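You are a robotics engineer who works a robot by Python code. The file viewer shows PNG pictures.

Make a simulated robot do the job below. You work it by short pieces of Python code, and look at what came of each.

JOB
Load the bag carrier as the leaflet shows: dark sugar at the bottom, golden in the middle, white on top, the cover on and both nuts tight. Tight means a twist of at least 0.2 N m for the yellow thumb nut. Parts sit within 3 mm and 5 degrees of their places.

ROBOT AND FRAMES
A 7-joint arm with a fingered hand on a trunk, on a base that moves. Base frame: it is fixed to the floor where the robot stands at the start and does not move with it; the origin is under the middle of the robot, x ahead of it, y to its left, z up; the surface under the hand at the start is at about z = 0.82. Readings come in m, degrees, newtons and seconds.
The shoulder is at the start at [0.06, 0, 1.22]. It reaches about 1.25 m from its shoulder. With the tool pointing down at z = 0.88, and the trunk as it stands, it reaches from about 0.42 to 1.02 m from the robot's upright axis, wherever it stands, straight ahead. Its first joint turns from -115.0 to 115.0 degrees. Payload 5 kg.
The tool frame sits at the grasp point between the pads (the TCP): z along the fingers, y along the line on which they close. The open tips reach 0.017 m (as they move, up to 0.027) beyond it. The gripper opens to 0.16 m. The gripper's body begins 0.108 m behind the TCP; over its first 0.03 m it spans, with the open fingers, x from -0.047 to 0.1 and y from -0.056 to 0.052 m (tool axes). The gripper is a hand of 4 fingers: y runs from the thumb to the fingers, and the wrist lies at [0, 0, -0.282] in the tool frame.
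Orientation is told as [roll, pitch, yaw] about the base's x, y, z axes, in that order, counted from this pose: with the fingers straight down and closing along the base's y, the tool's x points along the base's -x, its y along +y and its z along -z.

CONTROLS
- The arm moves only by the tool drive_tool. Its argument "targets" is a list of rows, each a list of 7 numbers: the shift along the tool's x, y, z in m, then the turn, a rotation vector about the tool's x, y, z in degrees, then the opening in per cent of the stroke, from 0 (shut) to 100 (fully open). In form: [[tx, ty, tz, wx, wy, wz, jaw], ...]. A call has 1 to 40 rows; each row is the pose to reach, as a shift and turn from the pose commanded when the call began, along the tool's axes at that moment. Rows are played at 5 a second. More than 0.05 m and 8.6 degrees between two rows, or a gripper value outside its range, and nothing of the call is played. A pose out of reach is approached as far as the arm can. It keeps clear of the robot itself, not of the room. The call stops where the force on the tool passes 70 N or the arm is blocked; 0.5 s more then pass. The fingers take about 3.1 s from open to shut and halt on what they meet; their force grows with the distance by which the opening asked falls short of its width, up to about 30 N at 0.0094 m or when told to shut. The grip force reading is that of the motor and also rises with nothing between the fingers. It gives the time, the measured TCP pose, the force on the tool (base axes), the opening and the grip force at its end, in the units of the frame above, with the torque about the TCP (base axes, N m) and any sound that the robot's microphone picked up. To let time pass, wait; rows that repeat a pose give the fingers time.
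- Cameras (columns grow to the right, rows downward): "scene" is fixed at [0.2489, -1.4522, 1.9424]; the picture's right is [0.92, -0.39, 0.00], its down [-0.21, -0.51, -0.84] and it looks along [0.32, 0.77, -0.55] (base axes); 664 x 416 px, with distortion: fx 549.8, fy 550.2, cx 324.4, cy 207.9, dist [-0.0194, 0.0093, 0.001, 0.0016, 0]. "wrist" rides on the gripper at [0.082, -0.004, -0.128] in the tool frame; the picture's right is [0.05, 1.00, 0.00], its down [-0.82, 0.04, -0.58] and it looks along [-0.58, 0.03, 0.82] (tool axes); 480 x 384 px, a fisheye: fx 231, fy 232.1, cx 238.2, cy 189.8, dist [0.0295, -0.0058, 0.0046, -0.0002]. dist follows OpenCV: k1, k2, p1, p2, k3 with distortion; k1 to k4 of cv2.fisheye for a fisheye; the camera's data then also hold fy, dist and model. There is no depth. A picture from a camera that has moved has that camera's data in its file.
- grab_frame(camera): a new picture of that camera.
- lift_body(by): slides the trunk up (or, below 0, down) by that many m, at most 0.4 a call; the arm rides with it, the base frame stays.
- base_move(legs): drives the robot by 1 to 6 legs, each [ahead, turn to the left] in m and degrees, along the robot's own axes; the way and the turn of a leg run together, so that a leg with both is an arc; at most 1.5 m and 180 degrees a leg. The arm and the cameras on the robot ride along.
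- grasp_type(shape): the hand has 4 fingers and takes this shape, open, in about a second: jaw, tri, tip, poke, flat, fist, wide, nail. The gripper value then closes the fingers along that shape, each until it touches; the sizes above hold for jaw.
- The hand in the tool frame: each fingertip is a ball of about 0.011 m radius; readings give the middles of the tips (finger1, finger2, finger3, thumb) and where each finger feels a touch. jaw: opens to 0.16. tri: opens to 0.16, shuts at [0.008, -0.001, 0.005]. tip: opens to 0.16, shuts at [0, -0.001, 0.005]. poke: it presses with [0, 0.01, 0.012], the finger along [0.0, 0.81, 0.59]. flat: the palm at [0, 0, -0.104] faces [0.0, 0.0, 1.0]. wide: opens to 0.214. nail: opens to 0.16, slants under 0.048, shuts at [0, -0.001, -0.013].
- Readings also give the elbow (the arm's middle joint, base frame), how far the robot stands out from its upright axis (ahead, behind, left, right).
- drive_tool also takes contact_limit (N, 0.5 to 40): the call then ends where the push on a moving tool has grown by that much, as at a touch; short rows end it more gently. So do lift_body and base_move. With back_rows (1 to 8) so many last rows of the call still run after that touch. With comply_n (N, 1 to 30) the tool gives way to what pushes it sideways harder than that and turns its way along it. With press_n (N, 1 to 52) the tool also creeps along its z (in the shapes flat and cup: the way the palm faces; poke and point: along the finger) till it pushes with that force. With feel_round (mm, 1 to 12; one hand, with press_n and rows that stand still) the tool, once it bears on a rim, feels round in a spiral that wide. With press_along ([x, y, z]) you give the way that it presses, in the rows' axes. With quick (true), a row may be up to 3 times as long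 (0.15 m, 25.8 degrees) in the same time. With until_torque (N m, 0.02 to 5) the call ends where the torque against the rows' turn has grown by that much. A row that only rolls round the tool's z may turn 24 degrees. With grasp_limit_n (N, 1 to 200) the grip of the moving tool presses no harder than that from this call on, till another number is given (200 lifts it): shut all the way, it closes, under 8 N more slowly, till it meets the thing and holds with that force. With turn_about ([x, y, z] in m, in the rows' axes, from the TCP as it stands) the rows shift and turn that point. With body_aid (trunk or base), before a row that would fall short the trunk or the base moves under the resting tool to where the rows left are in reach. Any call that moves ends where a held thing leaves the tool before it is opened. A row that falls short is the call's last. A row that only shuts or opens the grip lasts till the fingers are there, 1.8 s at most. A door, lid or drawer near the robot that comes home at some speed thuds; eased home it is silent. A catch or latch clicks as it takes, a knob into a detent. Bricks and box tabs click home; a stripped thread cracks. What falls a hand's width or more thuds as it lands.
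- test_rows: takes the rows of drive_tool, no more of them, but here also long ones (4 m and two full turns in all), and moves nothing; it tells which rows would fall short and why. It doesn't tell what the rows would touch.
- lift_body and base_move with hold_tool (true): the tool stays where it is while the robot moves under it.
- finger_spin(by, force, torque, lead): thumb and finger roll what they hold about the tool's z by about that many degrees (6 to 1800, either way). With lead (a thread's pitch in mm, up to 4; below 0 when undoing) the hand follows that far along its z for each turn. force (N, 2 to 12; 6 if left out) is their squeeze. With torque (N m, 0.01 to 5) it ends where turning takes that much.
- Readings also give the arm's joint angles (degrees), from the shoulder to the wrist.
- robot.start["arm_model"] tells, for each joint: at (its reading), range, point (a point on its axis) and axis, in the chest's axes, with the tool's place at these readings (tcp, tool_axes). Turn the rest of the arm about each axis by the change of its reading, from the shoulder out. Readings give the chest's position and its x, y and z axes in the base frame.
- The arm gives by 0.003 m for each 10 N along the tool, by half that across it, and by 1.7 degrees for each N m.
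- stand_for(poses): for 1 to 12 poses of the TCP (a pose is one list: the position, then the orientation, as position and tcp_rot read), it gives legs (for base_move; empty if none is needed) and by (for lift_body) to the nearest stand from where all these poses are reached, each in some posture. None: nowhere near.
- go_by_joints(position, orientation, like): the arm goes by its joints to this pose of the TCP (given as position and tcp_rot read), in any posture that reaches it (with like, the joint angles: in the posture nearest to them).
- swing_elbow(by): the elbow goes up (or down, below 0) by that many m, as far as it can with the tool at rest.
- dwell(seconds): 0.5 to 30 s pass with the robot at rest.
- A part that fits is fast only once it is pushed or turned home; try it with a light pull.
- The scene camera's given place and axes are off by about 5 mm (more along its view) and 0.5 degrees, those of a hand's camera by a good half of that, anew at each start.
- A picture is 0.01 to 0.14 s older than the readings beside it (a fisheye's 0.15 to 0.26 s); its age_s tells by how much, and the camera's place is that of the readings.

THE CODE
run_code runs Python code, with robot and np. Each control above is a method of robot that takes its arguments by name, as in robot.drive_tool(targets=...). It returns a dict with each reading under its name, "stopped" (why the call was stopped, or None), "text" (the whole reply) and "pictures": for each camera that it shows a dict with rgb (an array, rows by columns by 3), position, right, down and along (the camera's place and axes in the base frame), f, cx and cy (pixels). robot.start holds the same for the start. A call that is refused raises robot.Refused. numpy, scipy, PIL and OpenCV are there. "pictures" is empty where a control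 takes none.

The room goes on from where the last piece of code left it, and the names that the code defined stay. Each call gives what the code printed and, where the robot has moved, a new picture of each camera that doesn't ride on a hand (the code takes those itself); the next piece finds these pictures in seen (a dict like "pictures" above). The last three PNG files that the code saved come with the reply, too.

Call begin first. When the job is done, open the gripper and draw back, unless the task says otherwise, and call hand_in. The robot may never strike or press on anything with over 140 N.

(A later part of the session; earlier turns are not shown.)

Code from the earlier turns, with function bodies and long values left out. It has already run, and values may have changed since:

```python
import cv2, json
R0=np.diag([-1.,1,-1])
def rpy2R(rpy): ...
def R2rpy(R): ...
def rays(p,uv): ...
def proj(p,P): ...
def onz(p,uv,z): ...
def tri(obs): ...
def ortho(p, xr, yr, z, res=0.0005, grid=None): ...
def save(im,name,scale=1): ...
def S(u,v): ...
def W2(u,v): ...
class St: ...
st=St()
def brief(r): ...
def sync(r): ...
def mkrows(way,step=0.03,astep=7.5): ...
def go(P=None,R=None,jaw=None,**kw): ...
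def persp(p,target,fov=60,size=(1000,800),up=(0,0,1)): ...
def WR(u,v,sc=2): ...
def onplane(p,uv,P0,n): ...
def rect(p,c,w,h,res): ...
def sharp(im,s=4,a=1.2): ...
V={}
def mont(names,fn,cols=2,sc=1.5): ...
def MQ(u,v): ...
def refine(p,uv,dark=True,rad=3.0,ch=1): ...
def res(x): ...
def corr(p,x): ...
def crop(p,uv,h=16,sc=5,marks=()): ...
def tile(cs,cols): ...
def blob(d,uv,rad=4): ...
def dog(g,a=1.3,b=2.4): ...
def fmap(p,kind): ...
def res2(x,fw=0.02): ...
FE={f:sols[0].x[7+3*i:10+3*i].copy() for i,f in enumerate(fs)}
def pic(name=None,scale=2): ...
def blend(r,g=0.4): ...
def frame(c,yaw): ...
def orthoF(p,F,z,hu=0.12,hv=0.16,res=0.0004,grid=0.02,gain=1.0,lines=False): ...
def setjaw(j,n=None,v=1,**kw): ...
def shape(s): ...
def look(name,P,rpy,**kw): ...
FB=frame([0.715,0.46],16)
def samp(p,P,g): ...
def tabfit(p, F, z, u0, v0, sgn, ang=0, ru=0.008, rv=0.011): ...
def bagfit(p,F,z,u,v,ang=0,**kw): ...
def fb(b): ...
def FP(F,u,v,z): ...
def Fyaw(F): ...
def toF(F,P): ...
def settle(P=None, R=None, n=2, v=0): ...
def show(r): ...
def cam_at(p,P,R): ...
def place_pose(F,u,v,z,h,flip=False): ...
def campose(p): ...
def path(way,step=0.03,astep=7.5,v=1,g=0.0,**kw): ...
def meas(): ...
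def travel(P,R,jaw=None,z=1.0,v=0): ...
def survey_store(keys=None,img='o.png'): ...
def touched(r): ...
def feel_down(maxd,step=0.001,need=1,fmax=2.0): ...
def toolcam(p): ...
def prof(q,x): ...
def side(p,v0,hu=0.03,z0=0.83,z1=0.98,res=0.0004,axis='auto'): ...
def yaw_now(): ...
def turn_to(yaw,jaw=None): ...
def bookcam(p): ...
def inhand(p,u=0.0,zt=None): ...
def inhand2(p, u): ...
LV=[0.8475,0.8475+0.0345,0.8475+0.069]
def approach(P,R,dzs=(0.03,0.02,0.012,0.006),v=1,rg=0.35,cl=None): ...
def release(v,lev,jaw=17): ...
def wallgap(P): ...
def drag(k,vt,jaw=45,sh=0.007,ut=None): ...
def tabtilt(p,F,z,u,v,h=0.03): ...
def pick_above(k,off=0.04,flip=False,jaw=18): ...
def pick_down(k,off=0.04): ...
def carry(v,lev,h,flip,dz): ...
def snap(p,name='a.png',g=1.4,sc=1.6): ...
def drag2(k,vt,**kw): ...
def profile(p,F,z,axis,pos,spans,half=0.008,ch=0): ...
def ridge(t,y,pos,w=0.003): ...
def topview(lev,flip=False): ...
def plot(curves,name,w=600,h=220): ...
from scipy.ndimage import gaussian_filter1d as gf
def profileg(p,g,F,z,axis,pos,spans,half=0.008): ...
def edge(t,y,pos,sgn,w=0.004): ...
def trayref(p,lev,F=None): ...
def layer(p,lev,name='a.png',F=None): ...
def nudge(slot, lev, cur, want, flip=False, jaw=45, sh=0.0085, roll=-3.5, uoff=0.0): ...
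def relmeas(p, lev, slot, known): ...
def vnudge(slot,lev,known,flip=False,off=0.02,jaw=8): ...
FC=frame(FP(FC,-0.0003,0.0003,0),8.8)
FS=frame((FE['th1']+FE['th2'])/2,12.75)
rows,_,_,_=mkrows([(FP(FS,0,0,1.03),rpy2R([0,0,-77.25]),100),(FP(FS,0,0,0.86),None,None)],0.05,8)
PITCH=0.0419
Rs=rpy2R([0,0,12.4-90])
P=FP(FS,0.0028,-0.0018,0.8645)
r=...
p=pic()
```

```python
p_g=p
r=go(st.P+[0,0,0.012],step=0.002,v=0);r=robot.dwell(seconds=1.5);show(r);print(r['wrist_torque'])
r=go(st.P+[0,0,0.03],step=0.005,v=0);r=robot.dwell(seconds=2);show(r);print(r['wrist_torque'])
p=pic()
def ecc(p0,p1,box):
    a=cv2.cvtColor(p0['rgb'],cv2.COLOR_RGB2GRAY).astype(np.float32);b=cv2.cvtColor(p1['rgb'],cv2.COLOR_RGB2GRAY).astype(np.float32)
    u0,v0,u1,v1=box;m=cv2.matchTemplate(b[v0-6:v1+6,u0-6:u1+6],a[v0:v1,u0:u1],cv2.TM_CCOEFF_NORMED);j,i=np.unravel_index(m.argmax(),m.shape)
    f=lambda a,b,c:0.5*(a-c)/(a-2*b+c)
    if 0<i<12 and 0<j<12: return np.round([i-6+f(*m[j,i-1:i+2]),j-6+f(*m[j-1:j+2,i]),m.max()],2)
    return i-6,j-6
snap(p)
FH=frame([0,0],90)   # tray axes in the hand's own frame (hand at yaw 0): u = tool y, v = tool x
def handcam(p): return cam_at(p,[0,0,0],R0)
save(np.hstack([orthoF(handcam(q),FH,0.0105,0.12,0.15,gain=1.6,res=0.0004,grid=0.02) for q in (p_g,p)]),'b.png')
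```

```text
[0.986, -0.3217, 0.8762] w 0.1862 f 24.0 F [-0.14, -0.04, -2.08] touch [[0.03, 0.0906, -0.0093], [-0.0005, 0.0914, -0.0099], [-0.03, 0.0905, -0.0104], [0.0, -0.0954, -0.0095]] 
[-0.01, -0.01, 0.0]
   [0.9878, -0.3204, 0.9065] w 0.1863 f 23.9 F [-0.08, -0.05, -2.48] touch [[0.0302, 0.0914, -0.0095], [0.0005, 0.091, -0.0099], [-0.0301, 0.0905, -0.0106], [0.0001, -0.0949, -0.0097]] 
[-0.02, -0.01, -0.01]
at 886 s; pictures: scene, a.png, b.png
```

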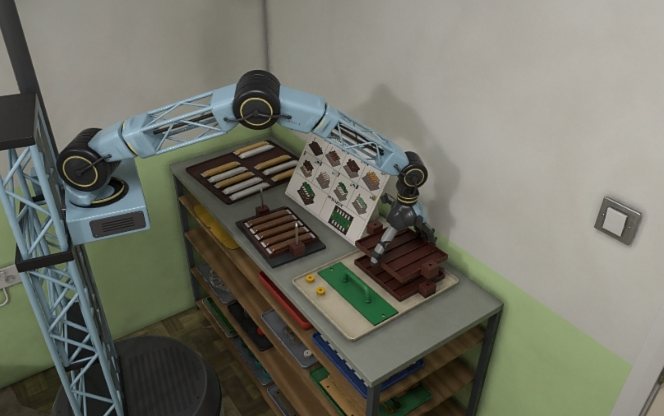

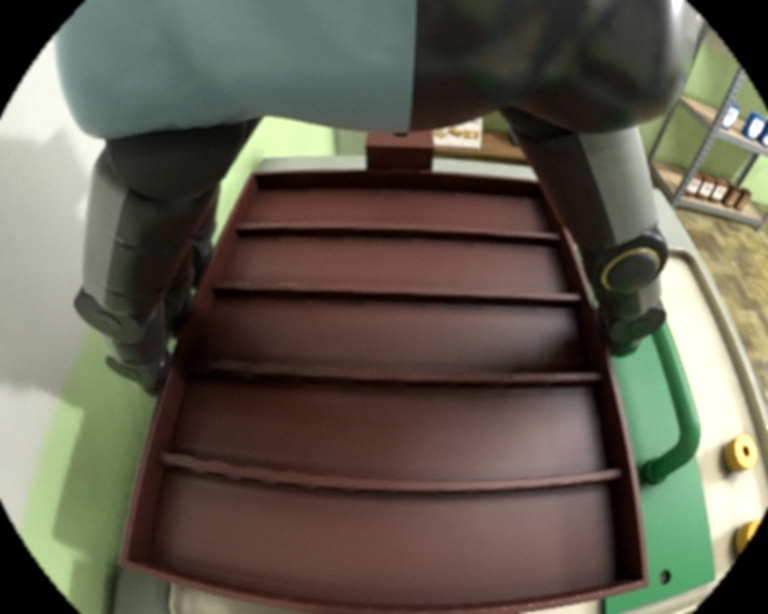

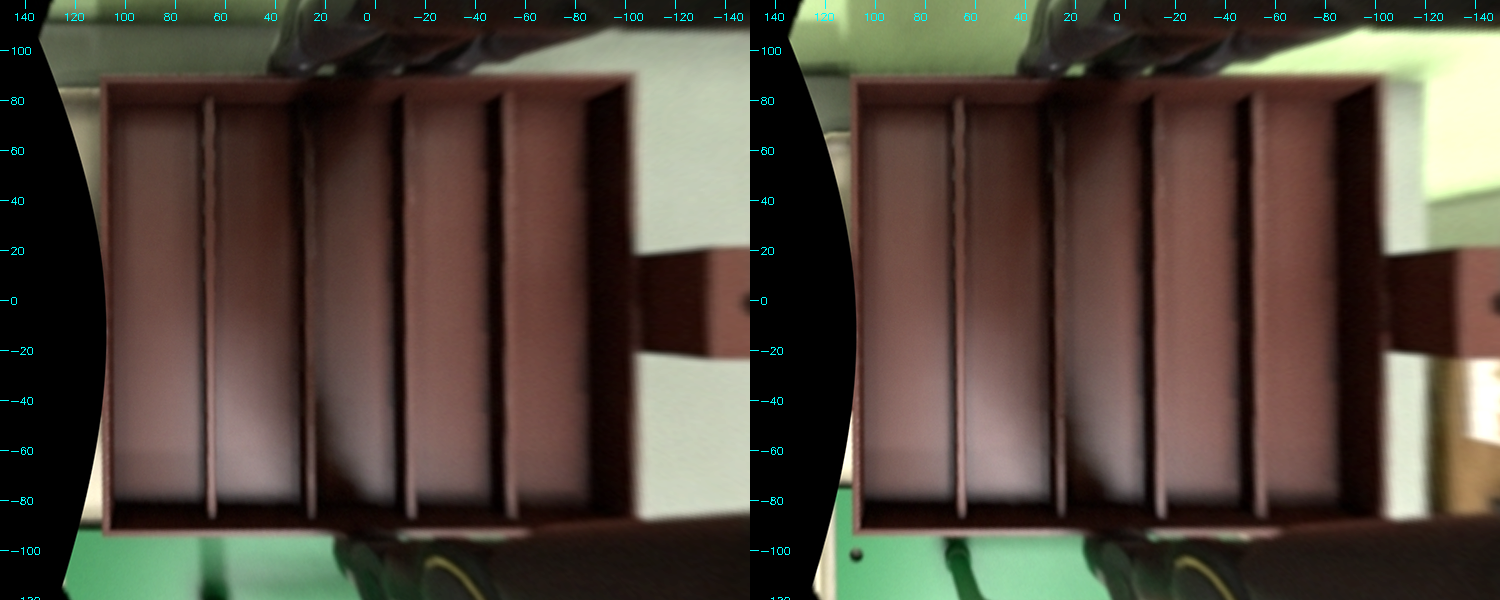

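```python
r=go([st.P[0],st.P[1],1.0],step=0.012,v=0);r=go(FP(FS,-0.19,0.0,1.0),step=0.015,v=0);r=robot.dwell(seconds=1);show(r)
def tray_in_hand(p,zr=0.0098,name=None):
    q=handcam(p);f=p['rgb'].astype(float);lum=f[:,:,1]
    E={}
    for su in (1,-1):
        for sv,span in ((1,(0.055,0.10)),(-1,(-0.095,-0.065) if su>0 else (-0.05,-0.035))):
            t,y=profileg(q,lum,FH,zr,'u',su*0.093-0.0018,[span],0.008);d=np.abs(gf(y,6,order=1));m=(su*(t+0.0018)>0.0915)&(su*(t+0.0018)<0.097)
            E[su,sv]=(t[m][d[m].argmax()],np.mean(span))
    D=[]
    for k in (1.5,0.5,-0.5,-1.5):
        D.append([ridge(*profile(q,FH,zr-0.0049,'v',k*PITCH+0.002,[span]),k*PITCH+0.002,0.0045)-k*PITCH for span in ((0.035,0.075),(-0.075,-0.035))])
    D=np.array(D)
    print(' edges',{k:round(v[0]*1e3,1) for k,v in E.items()},'\n dividers',(D*1e3).round(1).tolist())
    ye=[-np.degrees((E[s,1][0]-E[s,-1][0])/(E[s,1][1]-E[s,-1][1])) for s in(1,-1)];yd=np.degrees((D[:,0]-D[:,1])/0.11)
    print(' yaw by edges',np.round(ye,2),'by dividers',yd.round(2))
    if name: save(orthoF(q,FH,zr,0.12,0.16,gain=1.6,res=0.0003,grid=0.02),name)
    return E,D
p=pic();E,D=tray_in_hand(p,name='b.png');snap(p)
```

```text
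[0.7976, -0.3599, 0.9997] w 0.1863 f 24.0 F [-0.15, 0.14, -2.36] touch [[0.0302, 0.0912, -0.0098], [0.0, 0.0913, -0.0102], [-0.0303, 0.0914, -0.0097], [0.0003, -0.0951, -0.01]] 
 edges {(1, 1): np.float64(91.7), (1, -1): np.float64(90.4), (-1, 1): np.float64(-93.3), (-1, -1): np.float64(-96.1)} 
 dividers [[3.0, 2.3], [3.5, 2.6], [3.6, 3.3], [4.4, 3.9]]
 yaw by edges [-0.47 -1.34] by dividers [0.36 0.47 0.16 0.26]
at 892 s; pictures: scene, b.png, a.png
```

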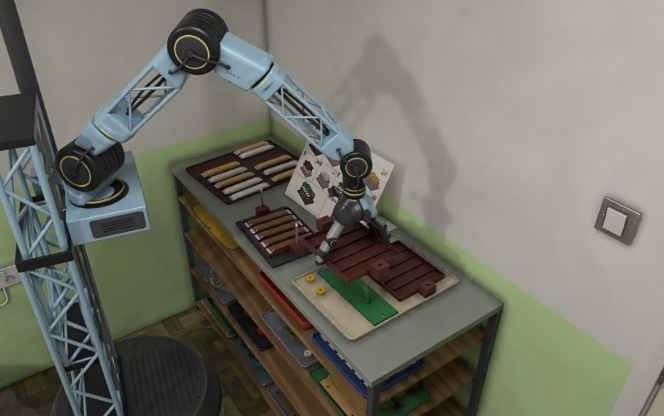

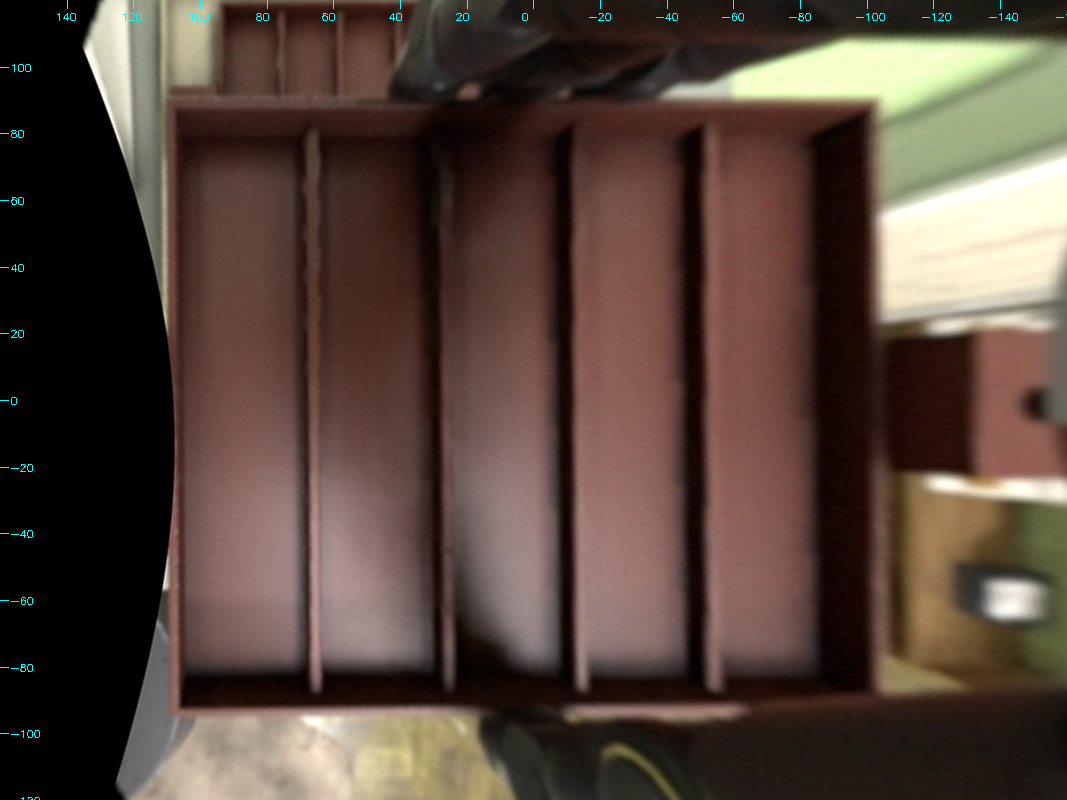

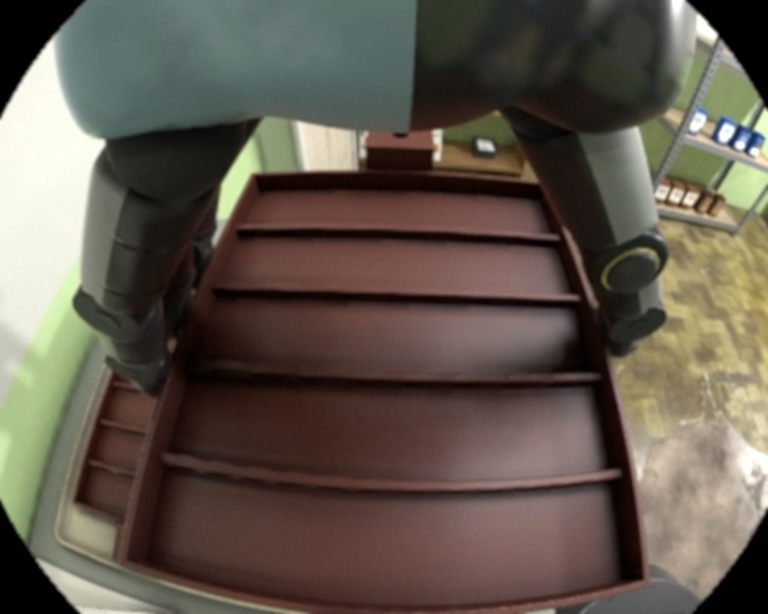

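```python
def tray_pose(hu,hv,hyaw,z,du=0,dv=0,dyaw=0):
    F=frame(FP(FC,du,dv,0),Fyaw(FC)+dyaw-hyaw)
    return FP(F,-hu,-hv,z),rpy2R([0,0,Fyaw(F)-90])
TH=(-0.0018,0.0023,0.3)
P,R=tray_pose(*TH,0.962)
r=path([([0.72,-0.2,1.0],None,None),([P[0],P[1],1.0],R,None)],step=0.02,v=0);show(r)
p=approach(P,R,(0.035,0.028,0.021,0.015,0.010,0.006,0.003,0),v=1,rg=0.25,cl=4)
show(st.last);snap(p)
save(np.clip(robot.grab_frame(camera='scene')['pictures']['scene']['rgb'][170:280,220:340]*1.3,0,255).astype(np.uint8),'s.png',7)
```

```text
[0.7037, -0.0002, 0.9984] w 0.1863 f 23.8 F [-0.1, -0.3, -2.0] touch [[0.0299, 0.0909, -0.0096], [0.0002, 0.0911, -0.0102], [-0.0304, 0.0909, -0.0092], [-0.0003, -0.0953, -0.0103]] 
  err [-0.4  0.7 -0.5] [0.1  0.26 0.15]
  err [-0.8  0.8 -0.7] [-0.19 -0.26  0.08]
  err [-0.8 -0.2  0.1] [-0.16 -0.3   0.1 ]
  err [-0.1 -0.7  0.2] [-0.19 -0.3   0.13]
  err [ 0.6 -1.1 -0.8] [-0.14 -0.25  0.11]
  err [ 0.1 -0.4  0.1] [-0.18 -0.29  0.13]
  err [ 0.2 -0.2 -0.4] [-0.14 -0.25  0.07]
  err [-0.4  0.1 -0.7] [-0.17 -0.31  0.1 ]
   [0.7016, -0.0025, 0.9613] w 0.1864 f 24.0 F [0.32, -0.2, -2.28] touch [[0.0294, 0.0908, -0.0103], [-0.0002, 0.0907, -0.0104], [-0.03, 0.0909, -0.0082], [0.0003, -0.0948, -0.0096]]
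at 906 s; pictures: scene, a.png, s.png
```

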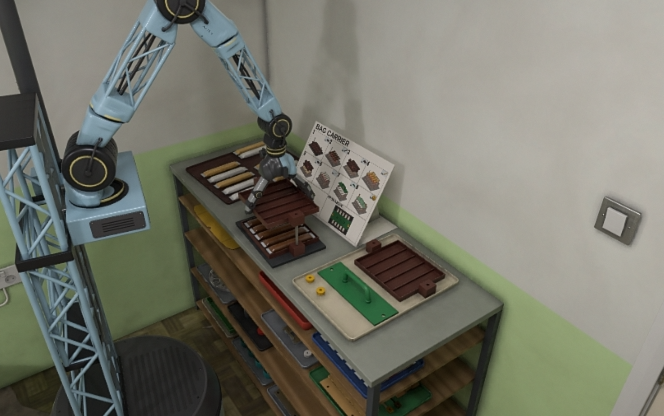

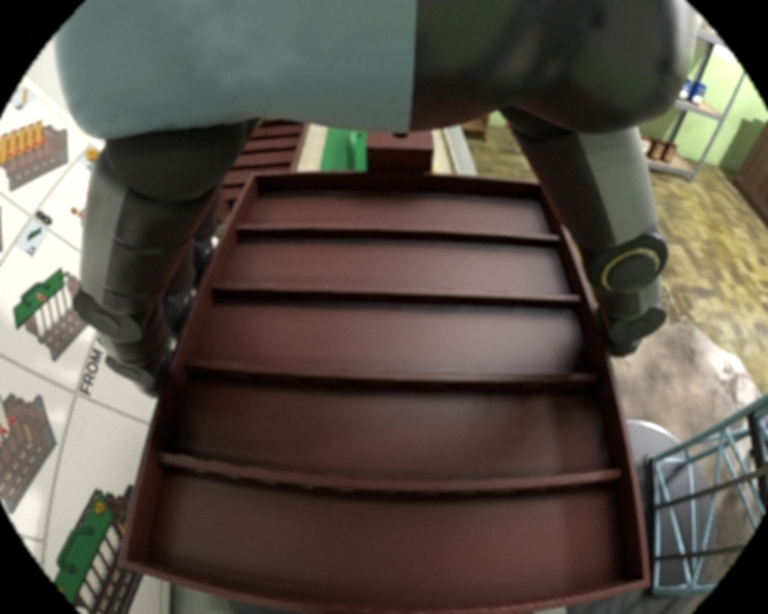

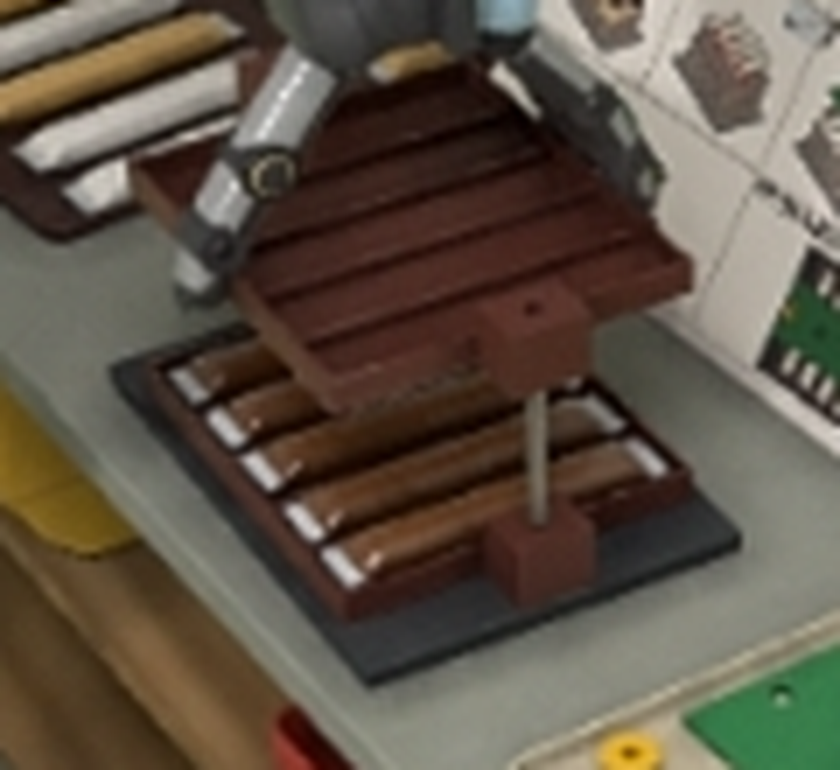

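```python
def ft(r):
    F=np.array(r.get('mean force',r['wrist_force']));T=np.array(r['wrist_torque'])
    return 'z %.4f F(u,v,z) %s T(u,v,z) %s'%(r['position'][2],np.round([F@FC[1],F@FC[2],F[2]],1),np.round([T@FC[1],T@FC[2],T[2]],2))
def creep(n,step=0.001,w=2.3,fmax=2.5,quiet=False):
    for i in range(n):
        r=go(st.P-[0,0,step],v=0,contact_limit=5);s=r['stopped'];r=robot.dwell(seconds=0.5);st.last=r;F=np.array(r['mean force'])+[0,0,w]
        big=np.linalg.norm(F)>fmax or s
        if not quiet or big: print('  cmd %.4f'%st.P[2],ft(r),s or '')
        if big: return False
    return True
creep(14)
```

```text
cmd 0.9609 z 0.9606 F(u,v,z) [ 0.2  0.7 -1.6] T(u,v,z) [-0.   -0.01 -0.02] 
  cmd 0.9599 z 0.9597 F(u,v,z) [ 0.1  1.2 -2.4] T(u,v,z) [-0.02 -0.02  0.02] 
  cmd 0.9589 z 0.9597 F(u,v,z) [-0.1  0.8 -2.9] T(u,v,z) [-0.03 -0.04  0.  ] 
  cmd 0.9579 z 0.9584 F(u,v,z) [-0.2  1.9 -2.6] T(u,v,z) [-0.03 -0.04 -0.03] 
  cmd 0.9569 z 0.9554 F(u,v,z) [-0.2  0.5 -2.3] T(u,v,z) [ 0.04 -0.01 -0.01] 
  cmd 0.9559 z 0.9556 F(u,v,z) [ 0.6  2.5 -1.8] T(u,v,z) [0.   0.   0.02]
at 912 s; pictures: scene
```

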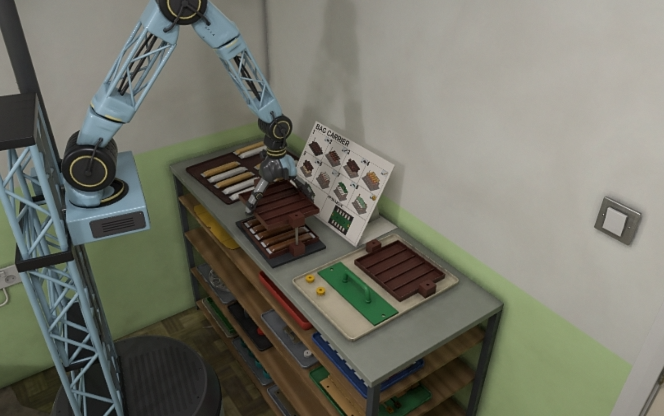

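```python
def slide_down(zend,step=0.004,w=2.3,fz=3.0,verbose=True):
    while st.P[2]>zend+1e-5:
        r=st.last;F=np.array(r.get('mean force',r['wrist_force']));F[2]=0
        d=np.clip(F*0.00022,-0.0007,0.0007)*(np.linalg.norm(F)>0.8)
        s=min(step,st.P[2]-zend)
        r=go(st.P+d-[0,0,s],v=0,step=0.0015,contact_limit=5);sp=r['stopped'];r=robot.dwell(seconds=0.5);st.last=r
        if verbose or sp: print('  cmd %.4f'%st.P[2],ft(r),'STOP' if sp else '')
        if r['mean force'][2]+w>fz or sp: return False
    return True
slide_down(0.945,0.002) and slide_down(0.885,0.008)
snap(pic())
```

```text
cmd 0.9539 z 0.9541 F(u,v,z) [ 0.1  0.1 -2.4] T(u,v,z) [ 0.    0.   -0.03] 
  cmd 0.9519 z 0.9509 F(u,v,z) [-0.   0.1 -1.7] T(u,v,z) [-0.   -0.01  0.  ] 
  cmd 0.9499 z 0.9508 F(u,v,z) [-0.3  2.3 -1.8] T(u,v,z) [ 0.    0.01 -0.01] 
  cmd 0.9479 z 0.9484 F(u,v,z) [-0.1  0.2 -2.4] T(u,v,z) [-0.01  0.    0.01] 
  cmd 0.9459 z 0.9452 F(u,v,z) [ 0.1 -0.  -2.4] T(u,v,z) [0.   0.01 0.  ] 
  cmd 0.9450 z 0.9445 F(u,v,z) [ 0.2 -0.4 -1.8] T(u,v,z) [-0.   -0.03 -0.04] 
  cmd 0.9370 z 0.9374 F(u,v,z) [ 0.1 -1.2 -2.2] T(u,v,z) [-0.   -0.03  0.  ] 
  cmd 0.9290 z 0.9290 F(u,v,z) [-0.2 -0.1 -2.1] T(u,v,z) [-0.03 -0.04  0.  ] 
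  cmd 0.9210 z 0.9221 F(u,v,z) [-0.4  0.1 -2.2] T(u,v,z) [-0.05 -0.04  0.01] 
  cmd 0.9130 z 0.9142 F(u,v,z) [ 0.3  1.  -2.6] T(u,v,z) [ 0.07 -0.03 -0.03] 
  cmd 0.9050 z 0.9060 F(u,v,z) [ 0.2 -0.1 -2. ] T(u,v,z) [-0.01 -0.02  0.01] 
  cmd 0.8970 z 0.8973 F(u,v,z) [-0.3  0.1 -2.5] T(u,v,z) [-0.   -0.03  0.01] 
  cmd 0.8890 z 0.8895 F(u,v,z) [ 0.1 -0.2 -2. ] T(u,v,z) [ 0.03 -0.   -0.02] 
  cmd 0.8850 z 0.8851 F(u,v,z) [-0.1 -0.1 -2.5] T(u,v,z) [-0.01  0.02  0.  ]
at 935 s; pictures: scene, a.png
```

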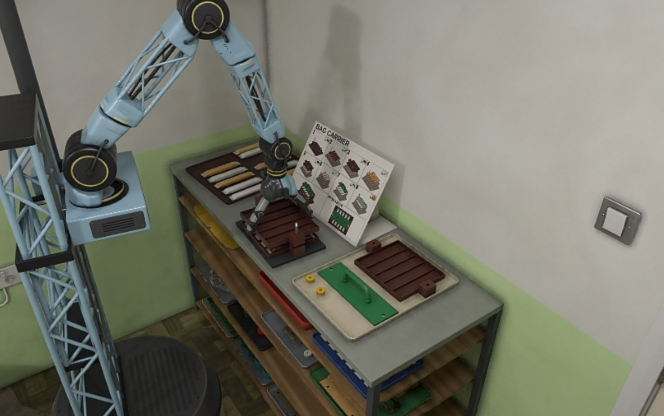

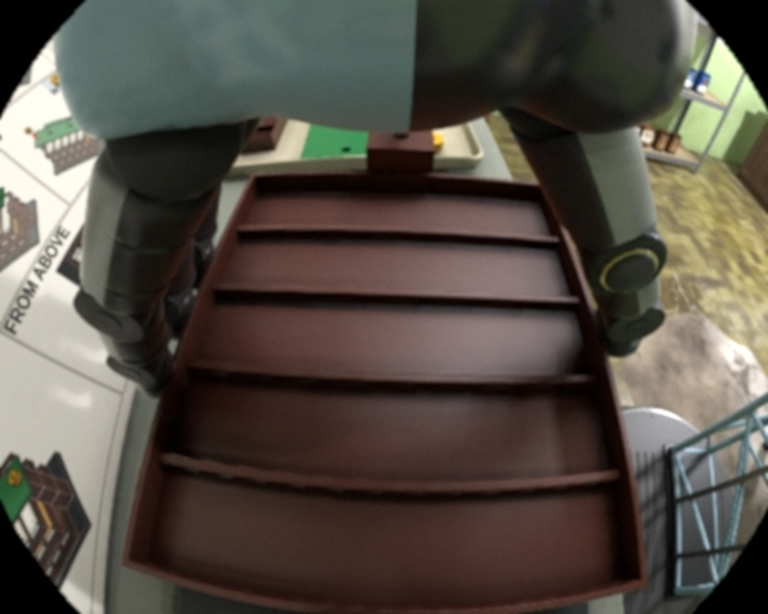

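```python
ok=slide_down(0.876,0.0045) and slide_down(0.866,0.001,fz=3.5)
print(toF(FC,st.P),R2rpy(st.R))
r=st.last
if r['mean force'][2]>0.5:
    r=setjaw(95,8,v=0);show(r)
    r=go(st.P+[0,0,0.03],step=0.005,v=0,contact_limit=4);show(r)
    go([st.P[0],st.P[1],1.03],step=0.015,v=0)
    snap(pic())
    save(np.clip(robot.grab_frame(camera='scene')['pictures']['scene']['rgb'][170:280,220:340]*1.3,0,255).astype(np.uint8),'s.png',6)
```

```text
cmd 0.8805 z 0.8808 F(u,v,z) [ 0.1  0.2 -2.3] T(u,v,z) [ 0.01 -0.01  0.  ] 
  cmd 0.8777 z 0.8777 F(u,v,z) [ 0.1  0.3 -2.2] T(u,v,z) [-0.02  0.02 -0.02] STOP
[ 0.0019 -0.0013  0.8777] [  0.0142  -0.0106 -81.4948]
at 939 s; pictures: scene
```

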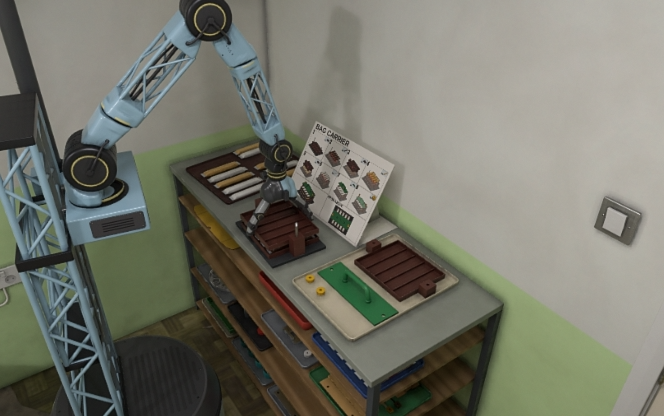

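```python
for i in range(8):
    r=go(st.P-[0,0,0.0005],v=0);r=robot.dwell(seconds=0.6);st.last=r;print('  cmd %.4f'%st.P[2],ft(r),r['touch'])
    if r['mean force'][2]>4: break
save(np.clip(robot.grab_frame(camera='scene')['pictures']['scene']['rgb'][190:280,230:340]*1.5,0,255).astype(np.uint8),'s.png',8)
```

```text
cmd 0.8772 z 0.8776 F(u,v,z) [-0.1 -1.   0.7] T(u,v,z) [-0.01  0.06 -0.01] [[0.0302, 0.0895, -0.0087], [0.0003, 0.0902, -0.0089], [-0.0305, 0.0908, -0.0088], [0.0006, -0.0951, -0.0075]]
  cmd 0.8767 z 0.8774 F(u,v,z) [-0.2 -0.5  3. ] T(u,v,z) [0.02 0.09 0.03] [[0.03, 0.0897, -0.0097], [-0.0004, 0.091, -0.009], [-0.03, 0.0907, -0.0092], [0.0008, -0.0962, -0.0079]]
  cmd 0.8762 z 0.8774 F(u,v,z) [-0.  -0.5  2.9] T(u,v,z) [-0.03  0.09 -0.01] [[0.0304, 0.09, -0.0088], [0.0004, 0.0896, -0.0086], [-0.0301, 0.0911, -0.0086], [-0.0004, -0.0962, -0.0084]]
  cmd 0.8757 z 0.8772 F(u,v,z) [ 0.  -0.5  5.5] T(u,v,z) [-0.01  0.2  -0.02] [[0.0297, 0.09, -0.0091], [0.0002, 0.0898, -0.0088], [-0.031, 0.0911, -0.0093], [-0.0001, -0.0955, -0.0096]]
at 943 s; pictures: scene, s.png
```

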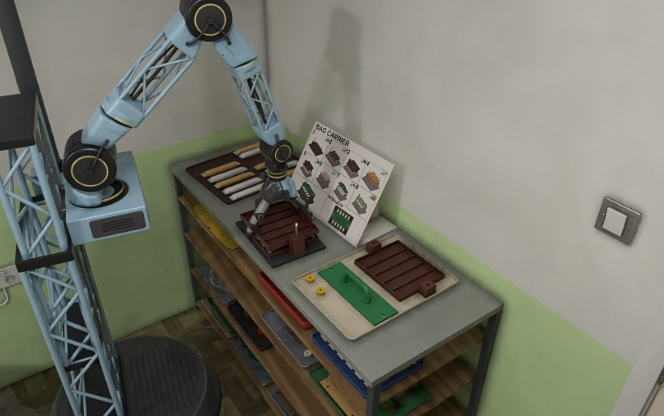

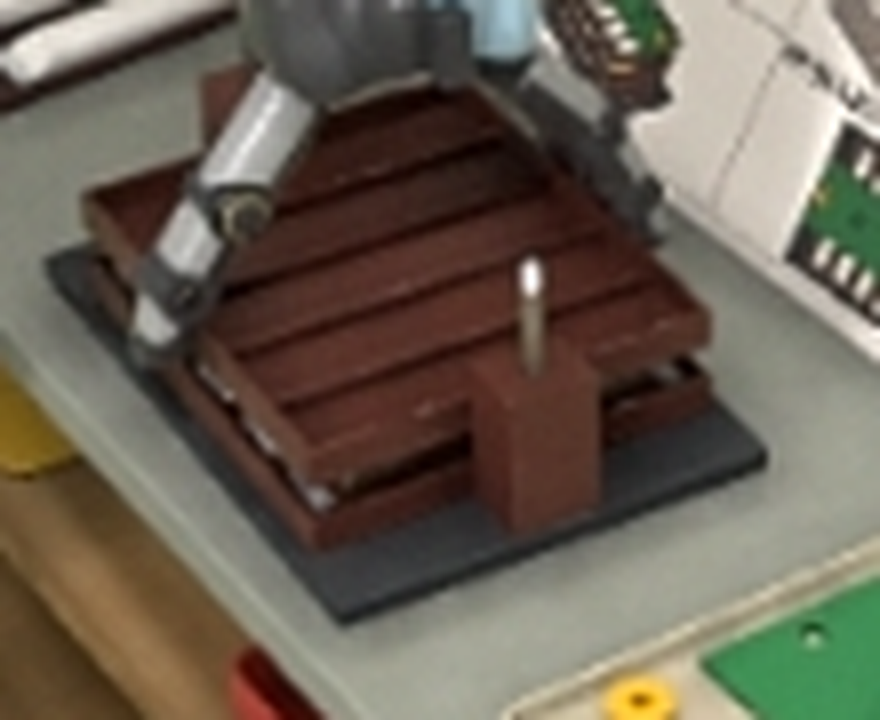

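```python
go(st.P+[0,0,0.0012],v=0)
r=setjaw(95,8,v=0);show(r)
r=go(st.P+[0,0,0.03],step=0.005,v=0,contact_limit=4);show(r)
go([st.P[0]-0.03,st.P[1],1.04],step=0.015,v=0)
shape('jaw');turn_to(8.8)
look('d1',FP(FC,-0.10,0,0.95),[0,-25,8.8])
look('d2',FP(FC,0.035,0,1.035),[0,18,8.8]) if go(FP(FC,-0.1,0,1.03),v=0) else None
def front(p,u,z0=0.82,z1=0.97,hv=0.16,res=0.0003):
    T,Z=np.meshgrid(np.arange(hv,-hv,-res),np.arange(z1,z0,-res))
    P=FC[0]+u*FC[1]+T.ravel()[:,None]*FC[2];P[:,2]=Z.ravel();uv=proj(p,P).astype(np.float32)
    im=np.clip(cv2.remap(p['rgb'],uv[:,0].reshape(T.shape),uv[:,1].reshape(T.shape),cv2.INTER_CUBIC)*1.6,0,255).astype(np.uint8)
    for z in np.arange(z0+0.01,z1,0.01):
        cv2.putText(im,'-%d'%round(z*1000),(0,int((z1-z)/res)+3),0,0.33,(0,255,255),1);cv2.putText(im,'-',(im.shape[1]//2,int((z1-z)/res)+3),0,0.33,(0,255,255),1)
    return im
save(np.vstack([front(V['d1'],-0.093),front(V['d1'],-0.02)]),'a.png')
print(trayref(V['d2'],1));save(orthoF(V['d2'],FC,LV[1],0.11,0.15,gain=1.5,res=0.0003,grid=0.02),'b.png')
```

```text
[0.7024, -0.0022, 0.8762] w 0.2008 f 0.1 F [0.0, -0.28, 0.37] touch None 
   [0.7032, -0.0014, 0.9055] w 0.2008 f 0.0 F [-0.5, -0.2, -0.5] touch None 
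time_s 955.6 | position [0.6234, -0.0109, 0.9719] | tcp_rot [0.1, -18.1, 8.7] | wrist_force [0.3, -0.4, 0.8] | wrist_torque [0.02, 0.01, -0.01] | grip_width 0.1596 | finger_force 0.0 | stopped: None
time_s 959.2 | position [0.7328, 0.0069, 1.0363] | tcp_rot [0.0, 17.9, 8.7] | wrist_force [-0.2, 0.4, 0.7] | wrist_torque [0.0, 0.03, 0.0] | grip_width 0.1596 | finger_force 0.1 | stopped: None
(array([-0.0009, -0.0004]), array([-0.0017, -0.0015, -0.0012, -0.0004]))
at 959 s; pictures: scene, a.png, b.png
```

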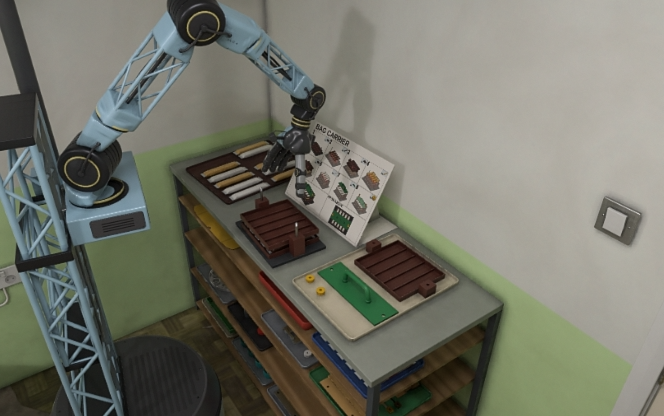

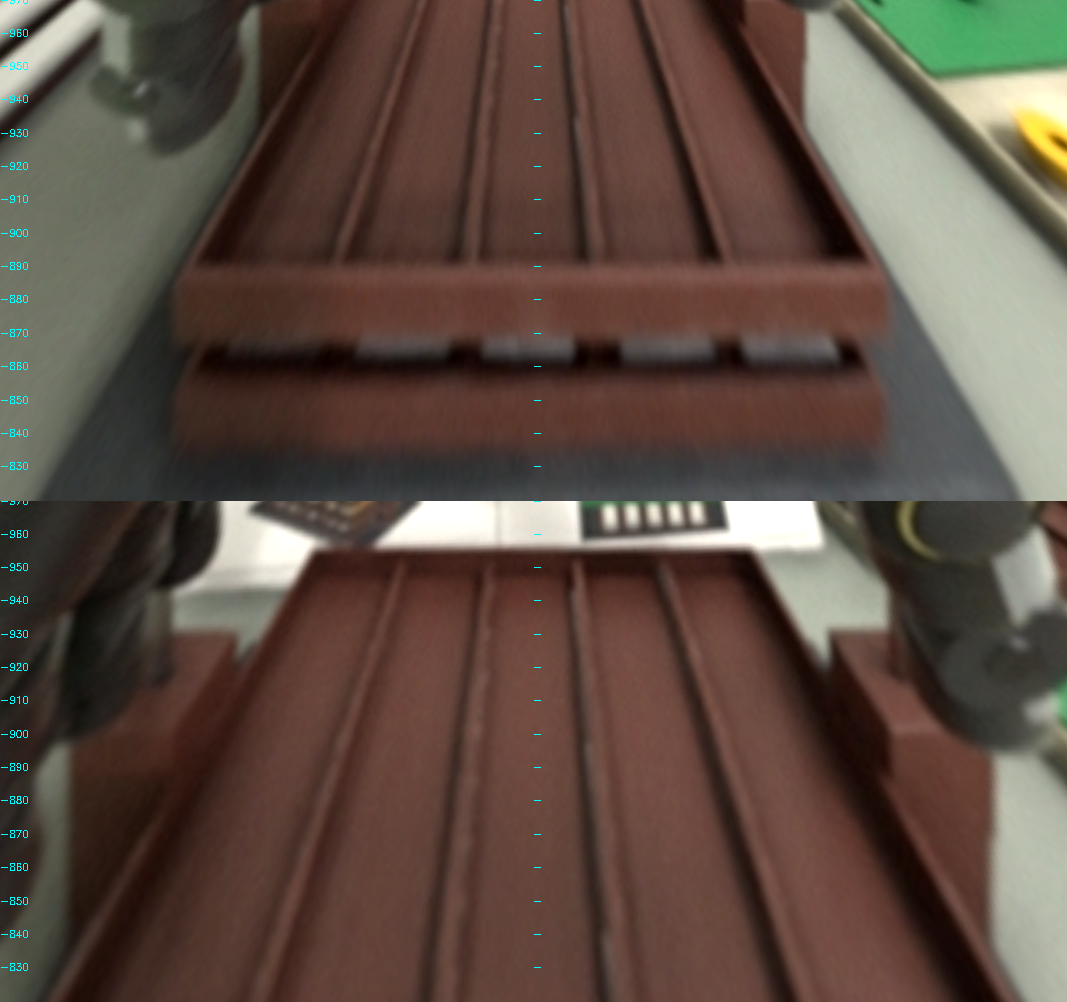

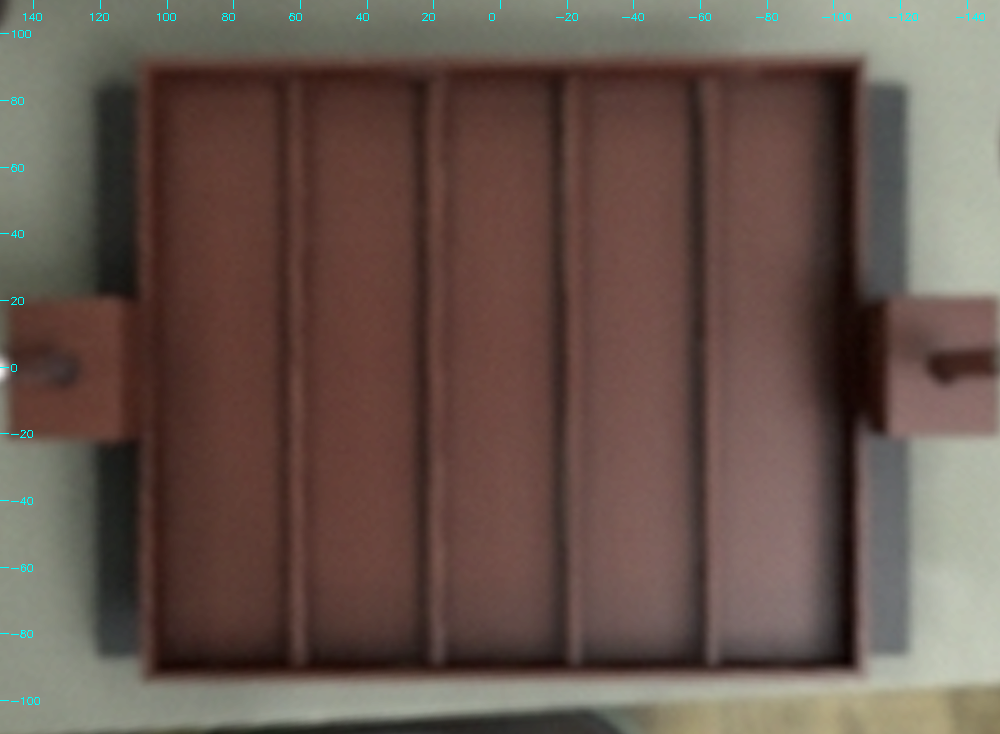

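```python
LV=[0.8475,0.8815,0.9155]
FC=frame(FP(FC,-0.0002,-0.0002,0),8.8)
travel(FP(FB,-0.1,-0.08,1.03),rpy2R([0,0,16]),100)
p=survey_store()
p=pick_above('B3',0.0,False)
p,h=pick_down('B3',0.0)
p=carry(0.0,1,h,False,0.021)
for i in range(8):
    r=go(st.P-[0,0,0.0007],v=0);r=robot.dwell(seconds=0.5)
    t=np.array([x for x in r['touch'] if x is not None])
    if r['mean force'][2]>0.4 or t[:,2].max()>0.0108: break
show(r);print(st.P[2]-LV[1]);snap(pic())
```

```text
F1 u -72.3 v 72.9 ang -0.1 len 171.8 q 62 
F2 u -73.1 v 17.3 ang -0.7 len 171.8 q 63 
F3 u -73.8 v -36.6 ang -0.3 len 171.8 q 61 
F4 u -71.4 v -92.9 ang 0.4 len 171.8 q 63 
F7 u -72.2 v -145.6 ang 0.4 len 172.2 q 47 
B0 u 127.0 v 153.3 ang 1.2 len 172.8 q 37 
B1 u 127.2 v 113.1 ang 0.4 len 172.8 q 43 
B3 u 127.3 v -11.1 ang -0.4 len 173.0 q 44 
B4 u 129.4 v -71.2 ang -2.1 len 173.0 q 47 
B6 u 129.0 v -131.1 ang 0.4 len 173.3 q 36 
  sees B3 u 126.3 v -10.6 ang -0.6 len 172.8 q 52
  sees B3 u 125.9 v -9.9 ang -0.7 len 172.3 q 48
   [0.8372, 0.4859, 0.8441] w 0.0292 f 0.0 F [-0.1, 0.5, 0.8] touch None 
   [0.8372, 0.4859, 0.8442] w 0.0233 f 5.4 F [0.15, 0.02, 0.32] touch [[0.0299, 0.0123, 0.0085], [0.0002, 0.0131, 0.008], [-0.0301, 0.0133, 0.008], [-0.0001, -0.0131, 0.0064]] 
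   [0.8377, 0.4867, 0.8946] w 0.0233 f 5.1 F [0.42, -0.02, -0.13] touch [[0.0302, 0.0129, 0.0076], [-0.0006, 0.0137, 0.0074], [-0.0302, 0.0121, 0.008], [0.0006, -0.0128, 0.006]] 
  in hand u 1.0 v 0.0 ang 0.0 len 171.2 q 29 zt 10.3
   [0.7003, -0.0008, 0.9009] w 0.0233 f 4.6 F [0.15, 0.05, -0.5] touch [[0.0303, 0.0119, 0.0085], [0.0, 0.0129, 0.0083], [-0.0299, 0.0132, 0.0079], [0.0002, -0.0125, 0.0066]] 
  off [ 0.4 -0.6 -1. ] [-0.2 -0.   8.9]
   [0.6993, -0.0007, 0.8971] w 0.0233 f 5.2 F [0.09, -0.13, 0.47] touch [[0.0311, 0.014, 0.01], [-0.0003, 0.0152, 0.0118], [-0.0301, 0.0128, 0.0091], [0.0001, -0.013, 0.0068]] 
0.018199999999999883
at 999 s; pictures: scene, o.png, a.png
```

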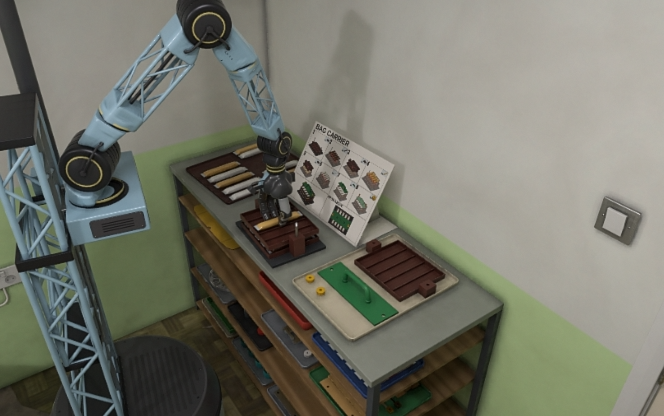

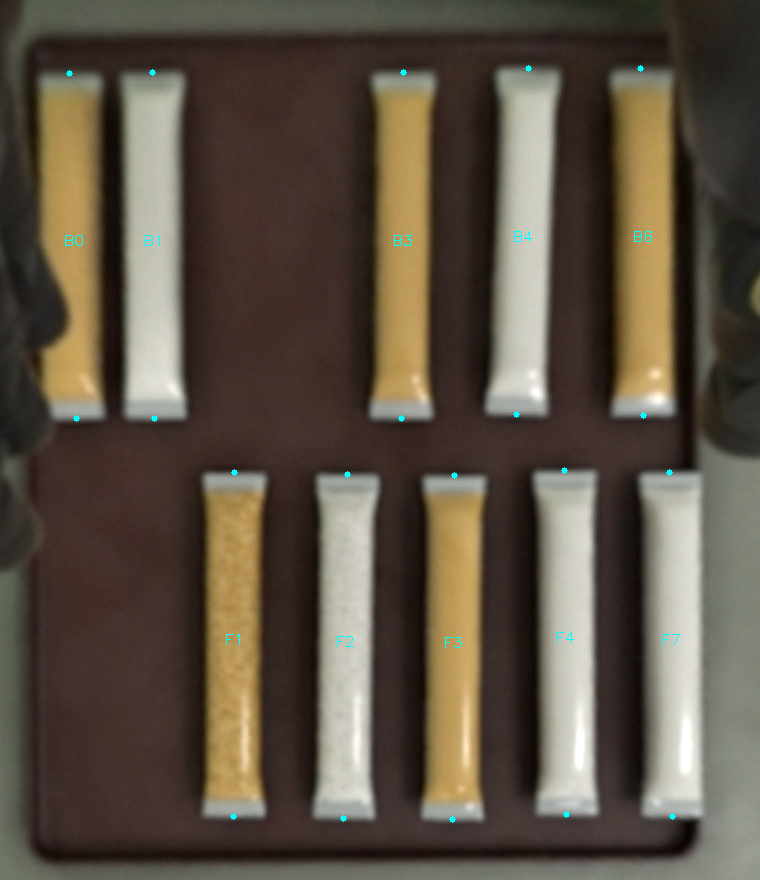

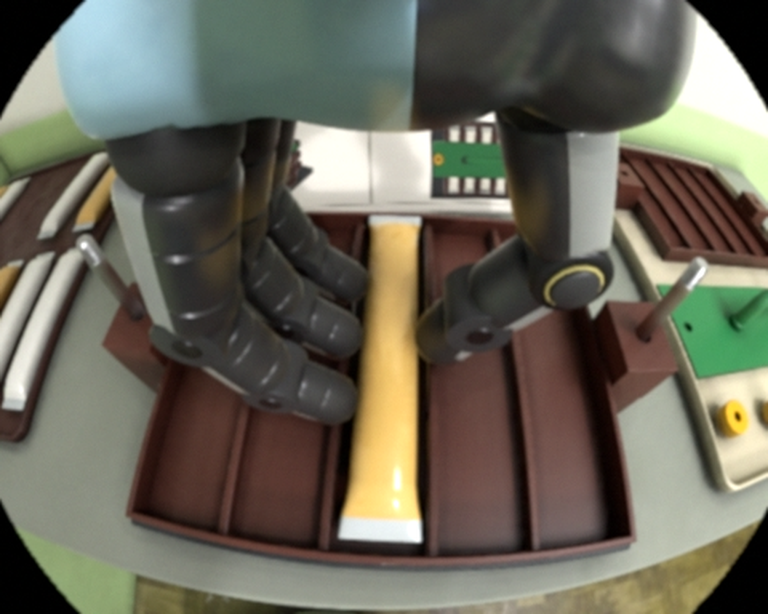

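```python
LV=[0.8475,0.8807,0.9139]
go(st.P+[0,0,0.0008],v=0)
p=release(0.0,1);snap(p)
travel(FP(FB,-0.1,-0.08,1.0),rpy2R([0,0,16]),45)
drag2('B1',0.055);drag2('B0',0.118)
p=survey_store(['B0','B1','B4'])
```

```text
[0.6994, -0.0004, 0.898] w 0.026 f 0.0 F [0.01, 0.0, 0.13] touch None 
  lies u 1.8 v 1.3 ang 0.0 len 173.3 q 78 | dv 1.3
   [0.8178, 0.5694, 0.8617] w 0.0718 f 0.0 F [-0.28, 0.22, 1.41] touch [[0.0304, 0.0422, 0.0146], [0.0006, 0.0428, 0.0146], [-0.0299, 0.0432, 0.0145], None] 
   [0.8337, 0.5125, 0.8623] w 0.0715 f 0.1 F [-0.1, -1.0, 0.0] touch [None, None, [-0.03, 0.0427, 0.0154], None] 
   [0.8061, 0.6074, 0.8641] w 0.0714 f 0.1 F [-0.09, 0.23, 2.27] touch [[0.0295, 0.0442, 0.0157], [-0.0013, 0.0444, 0.0171], [-0.03, 0.043, 0.0154], None] 
   [0.814, 0.5722, 0.8629] w 0.0713 f 0.1 F [-0.6, 0.0, 1.2] touch [[0.0302, 0.0446, 0.016], [0.0002, 0.0438, 0.0161], [-0.0303, 0.0432, 0.0158], None] 
B0 u 127.8 v 115.3 ang -0.3 len 173.5 q 38 
B1 u 128.0 v 52.6 ang 0.7 len 173.2 q 45 
B4 u 130.1 v -71.9 ang -2.1 len 173.3 q 46
at 1040 s; pictures: scene, a.png, o.png
```

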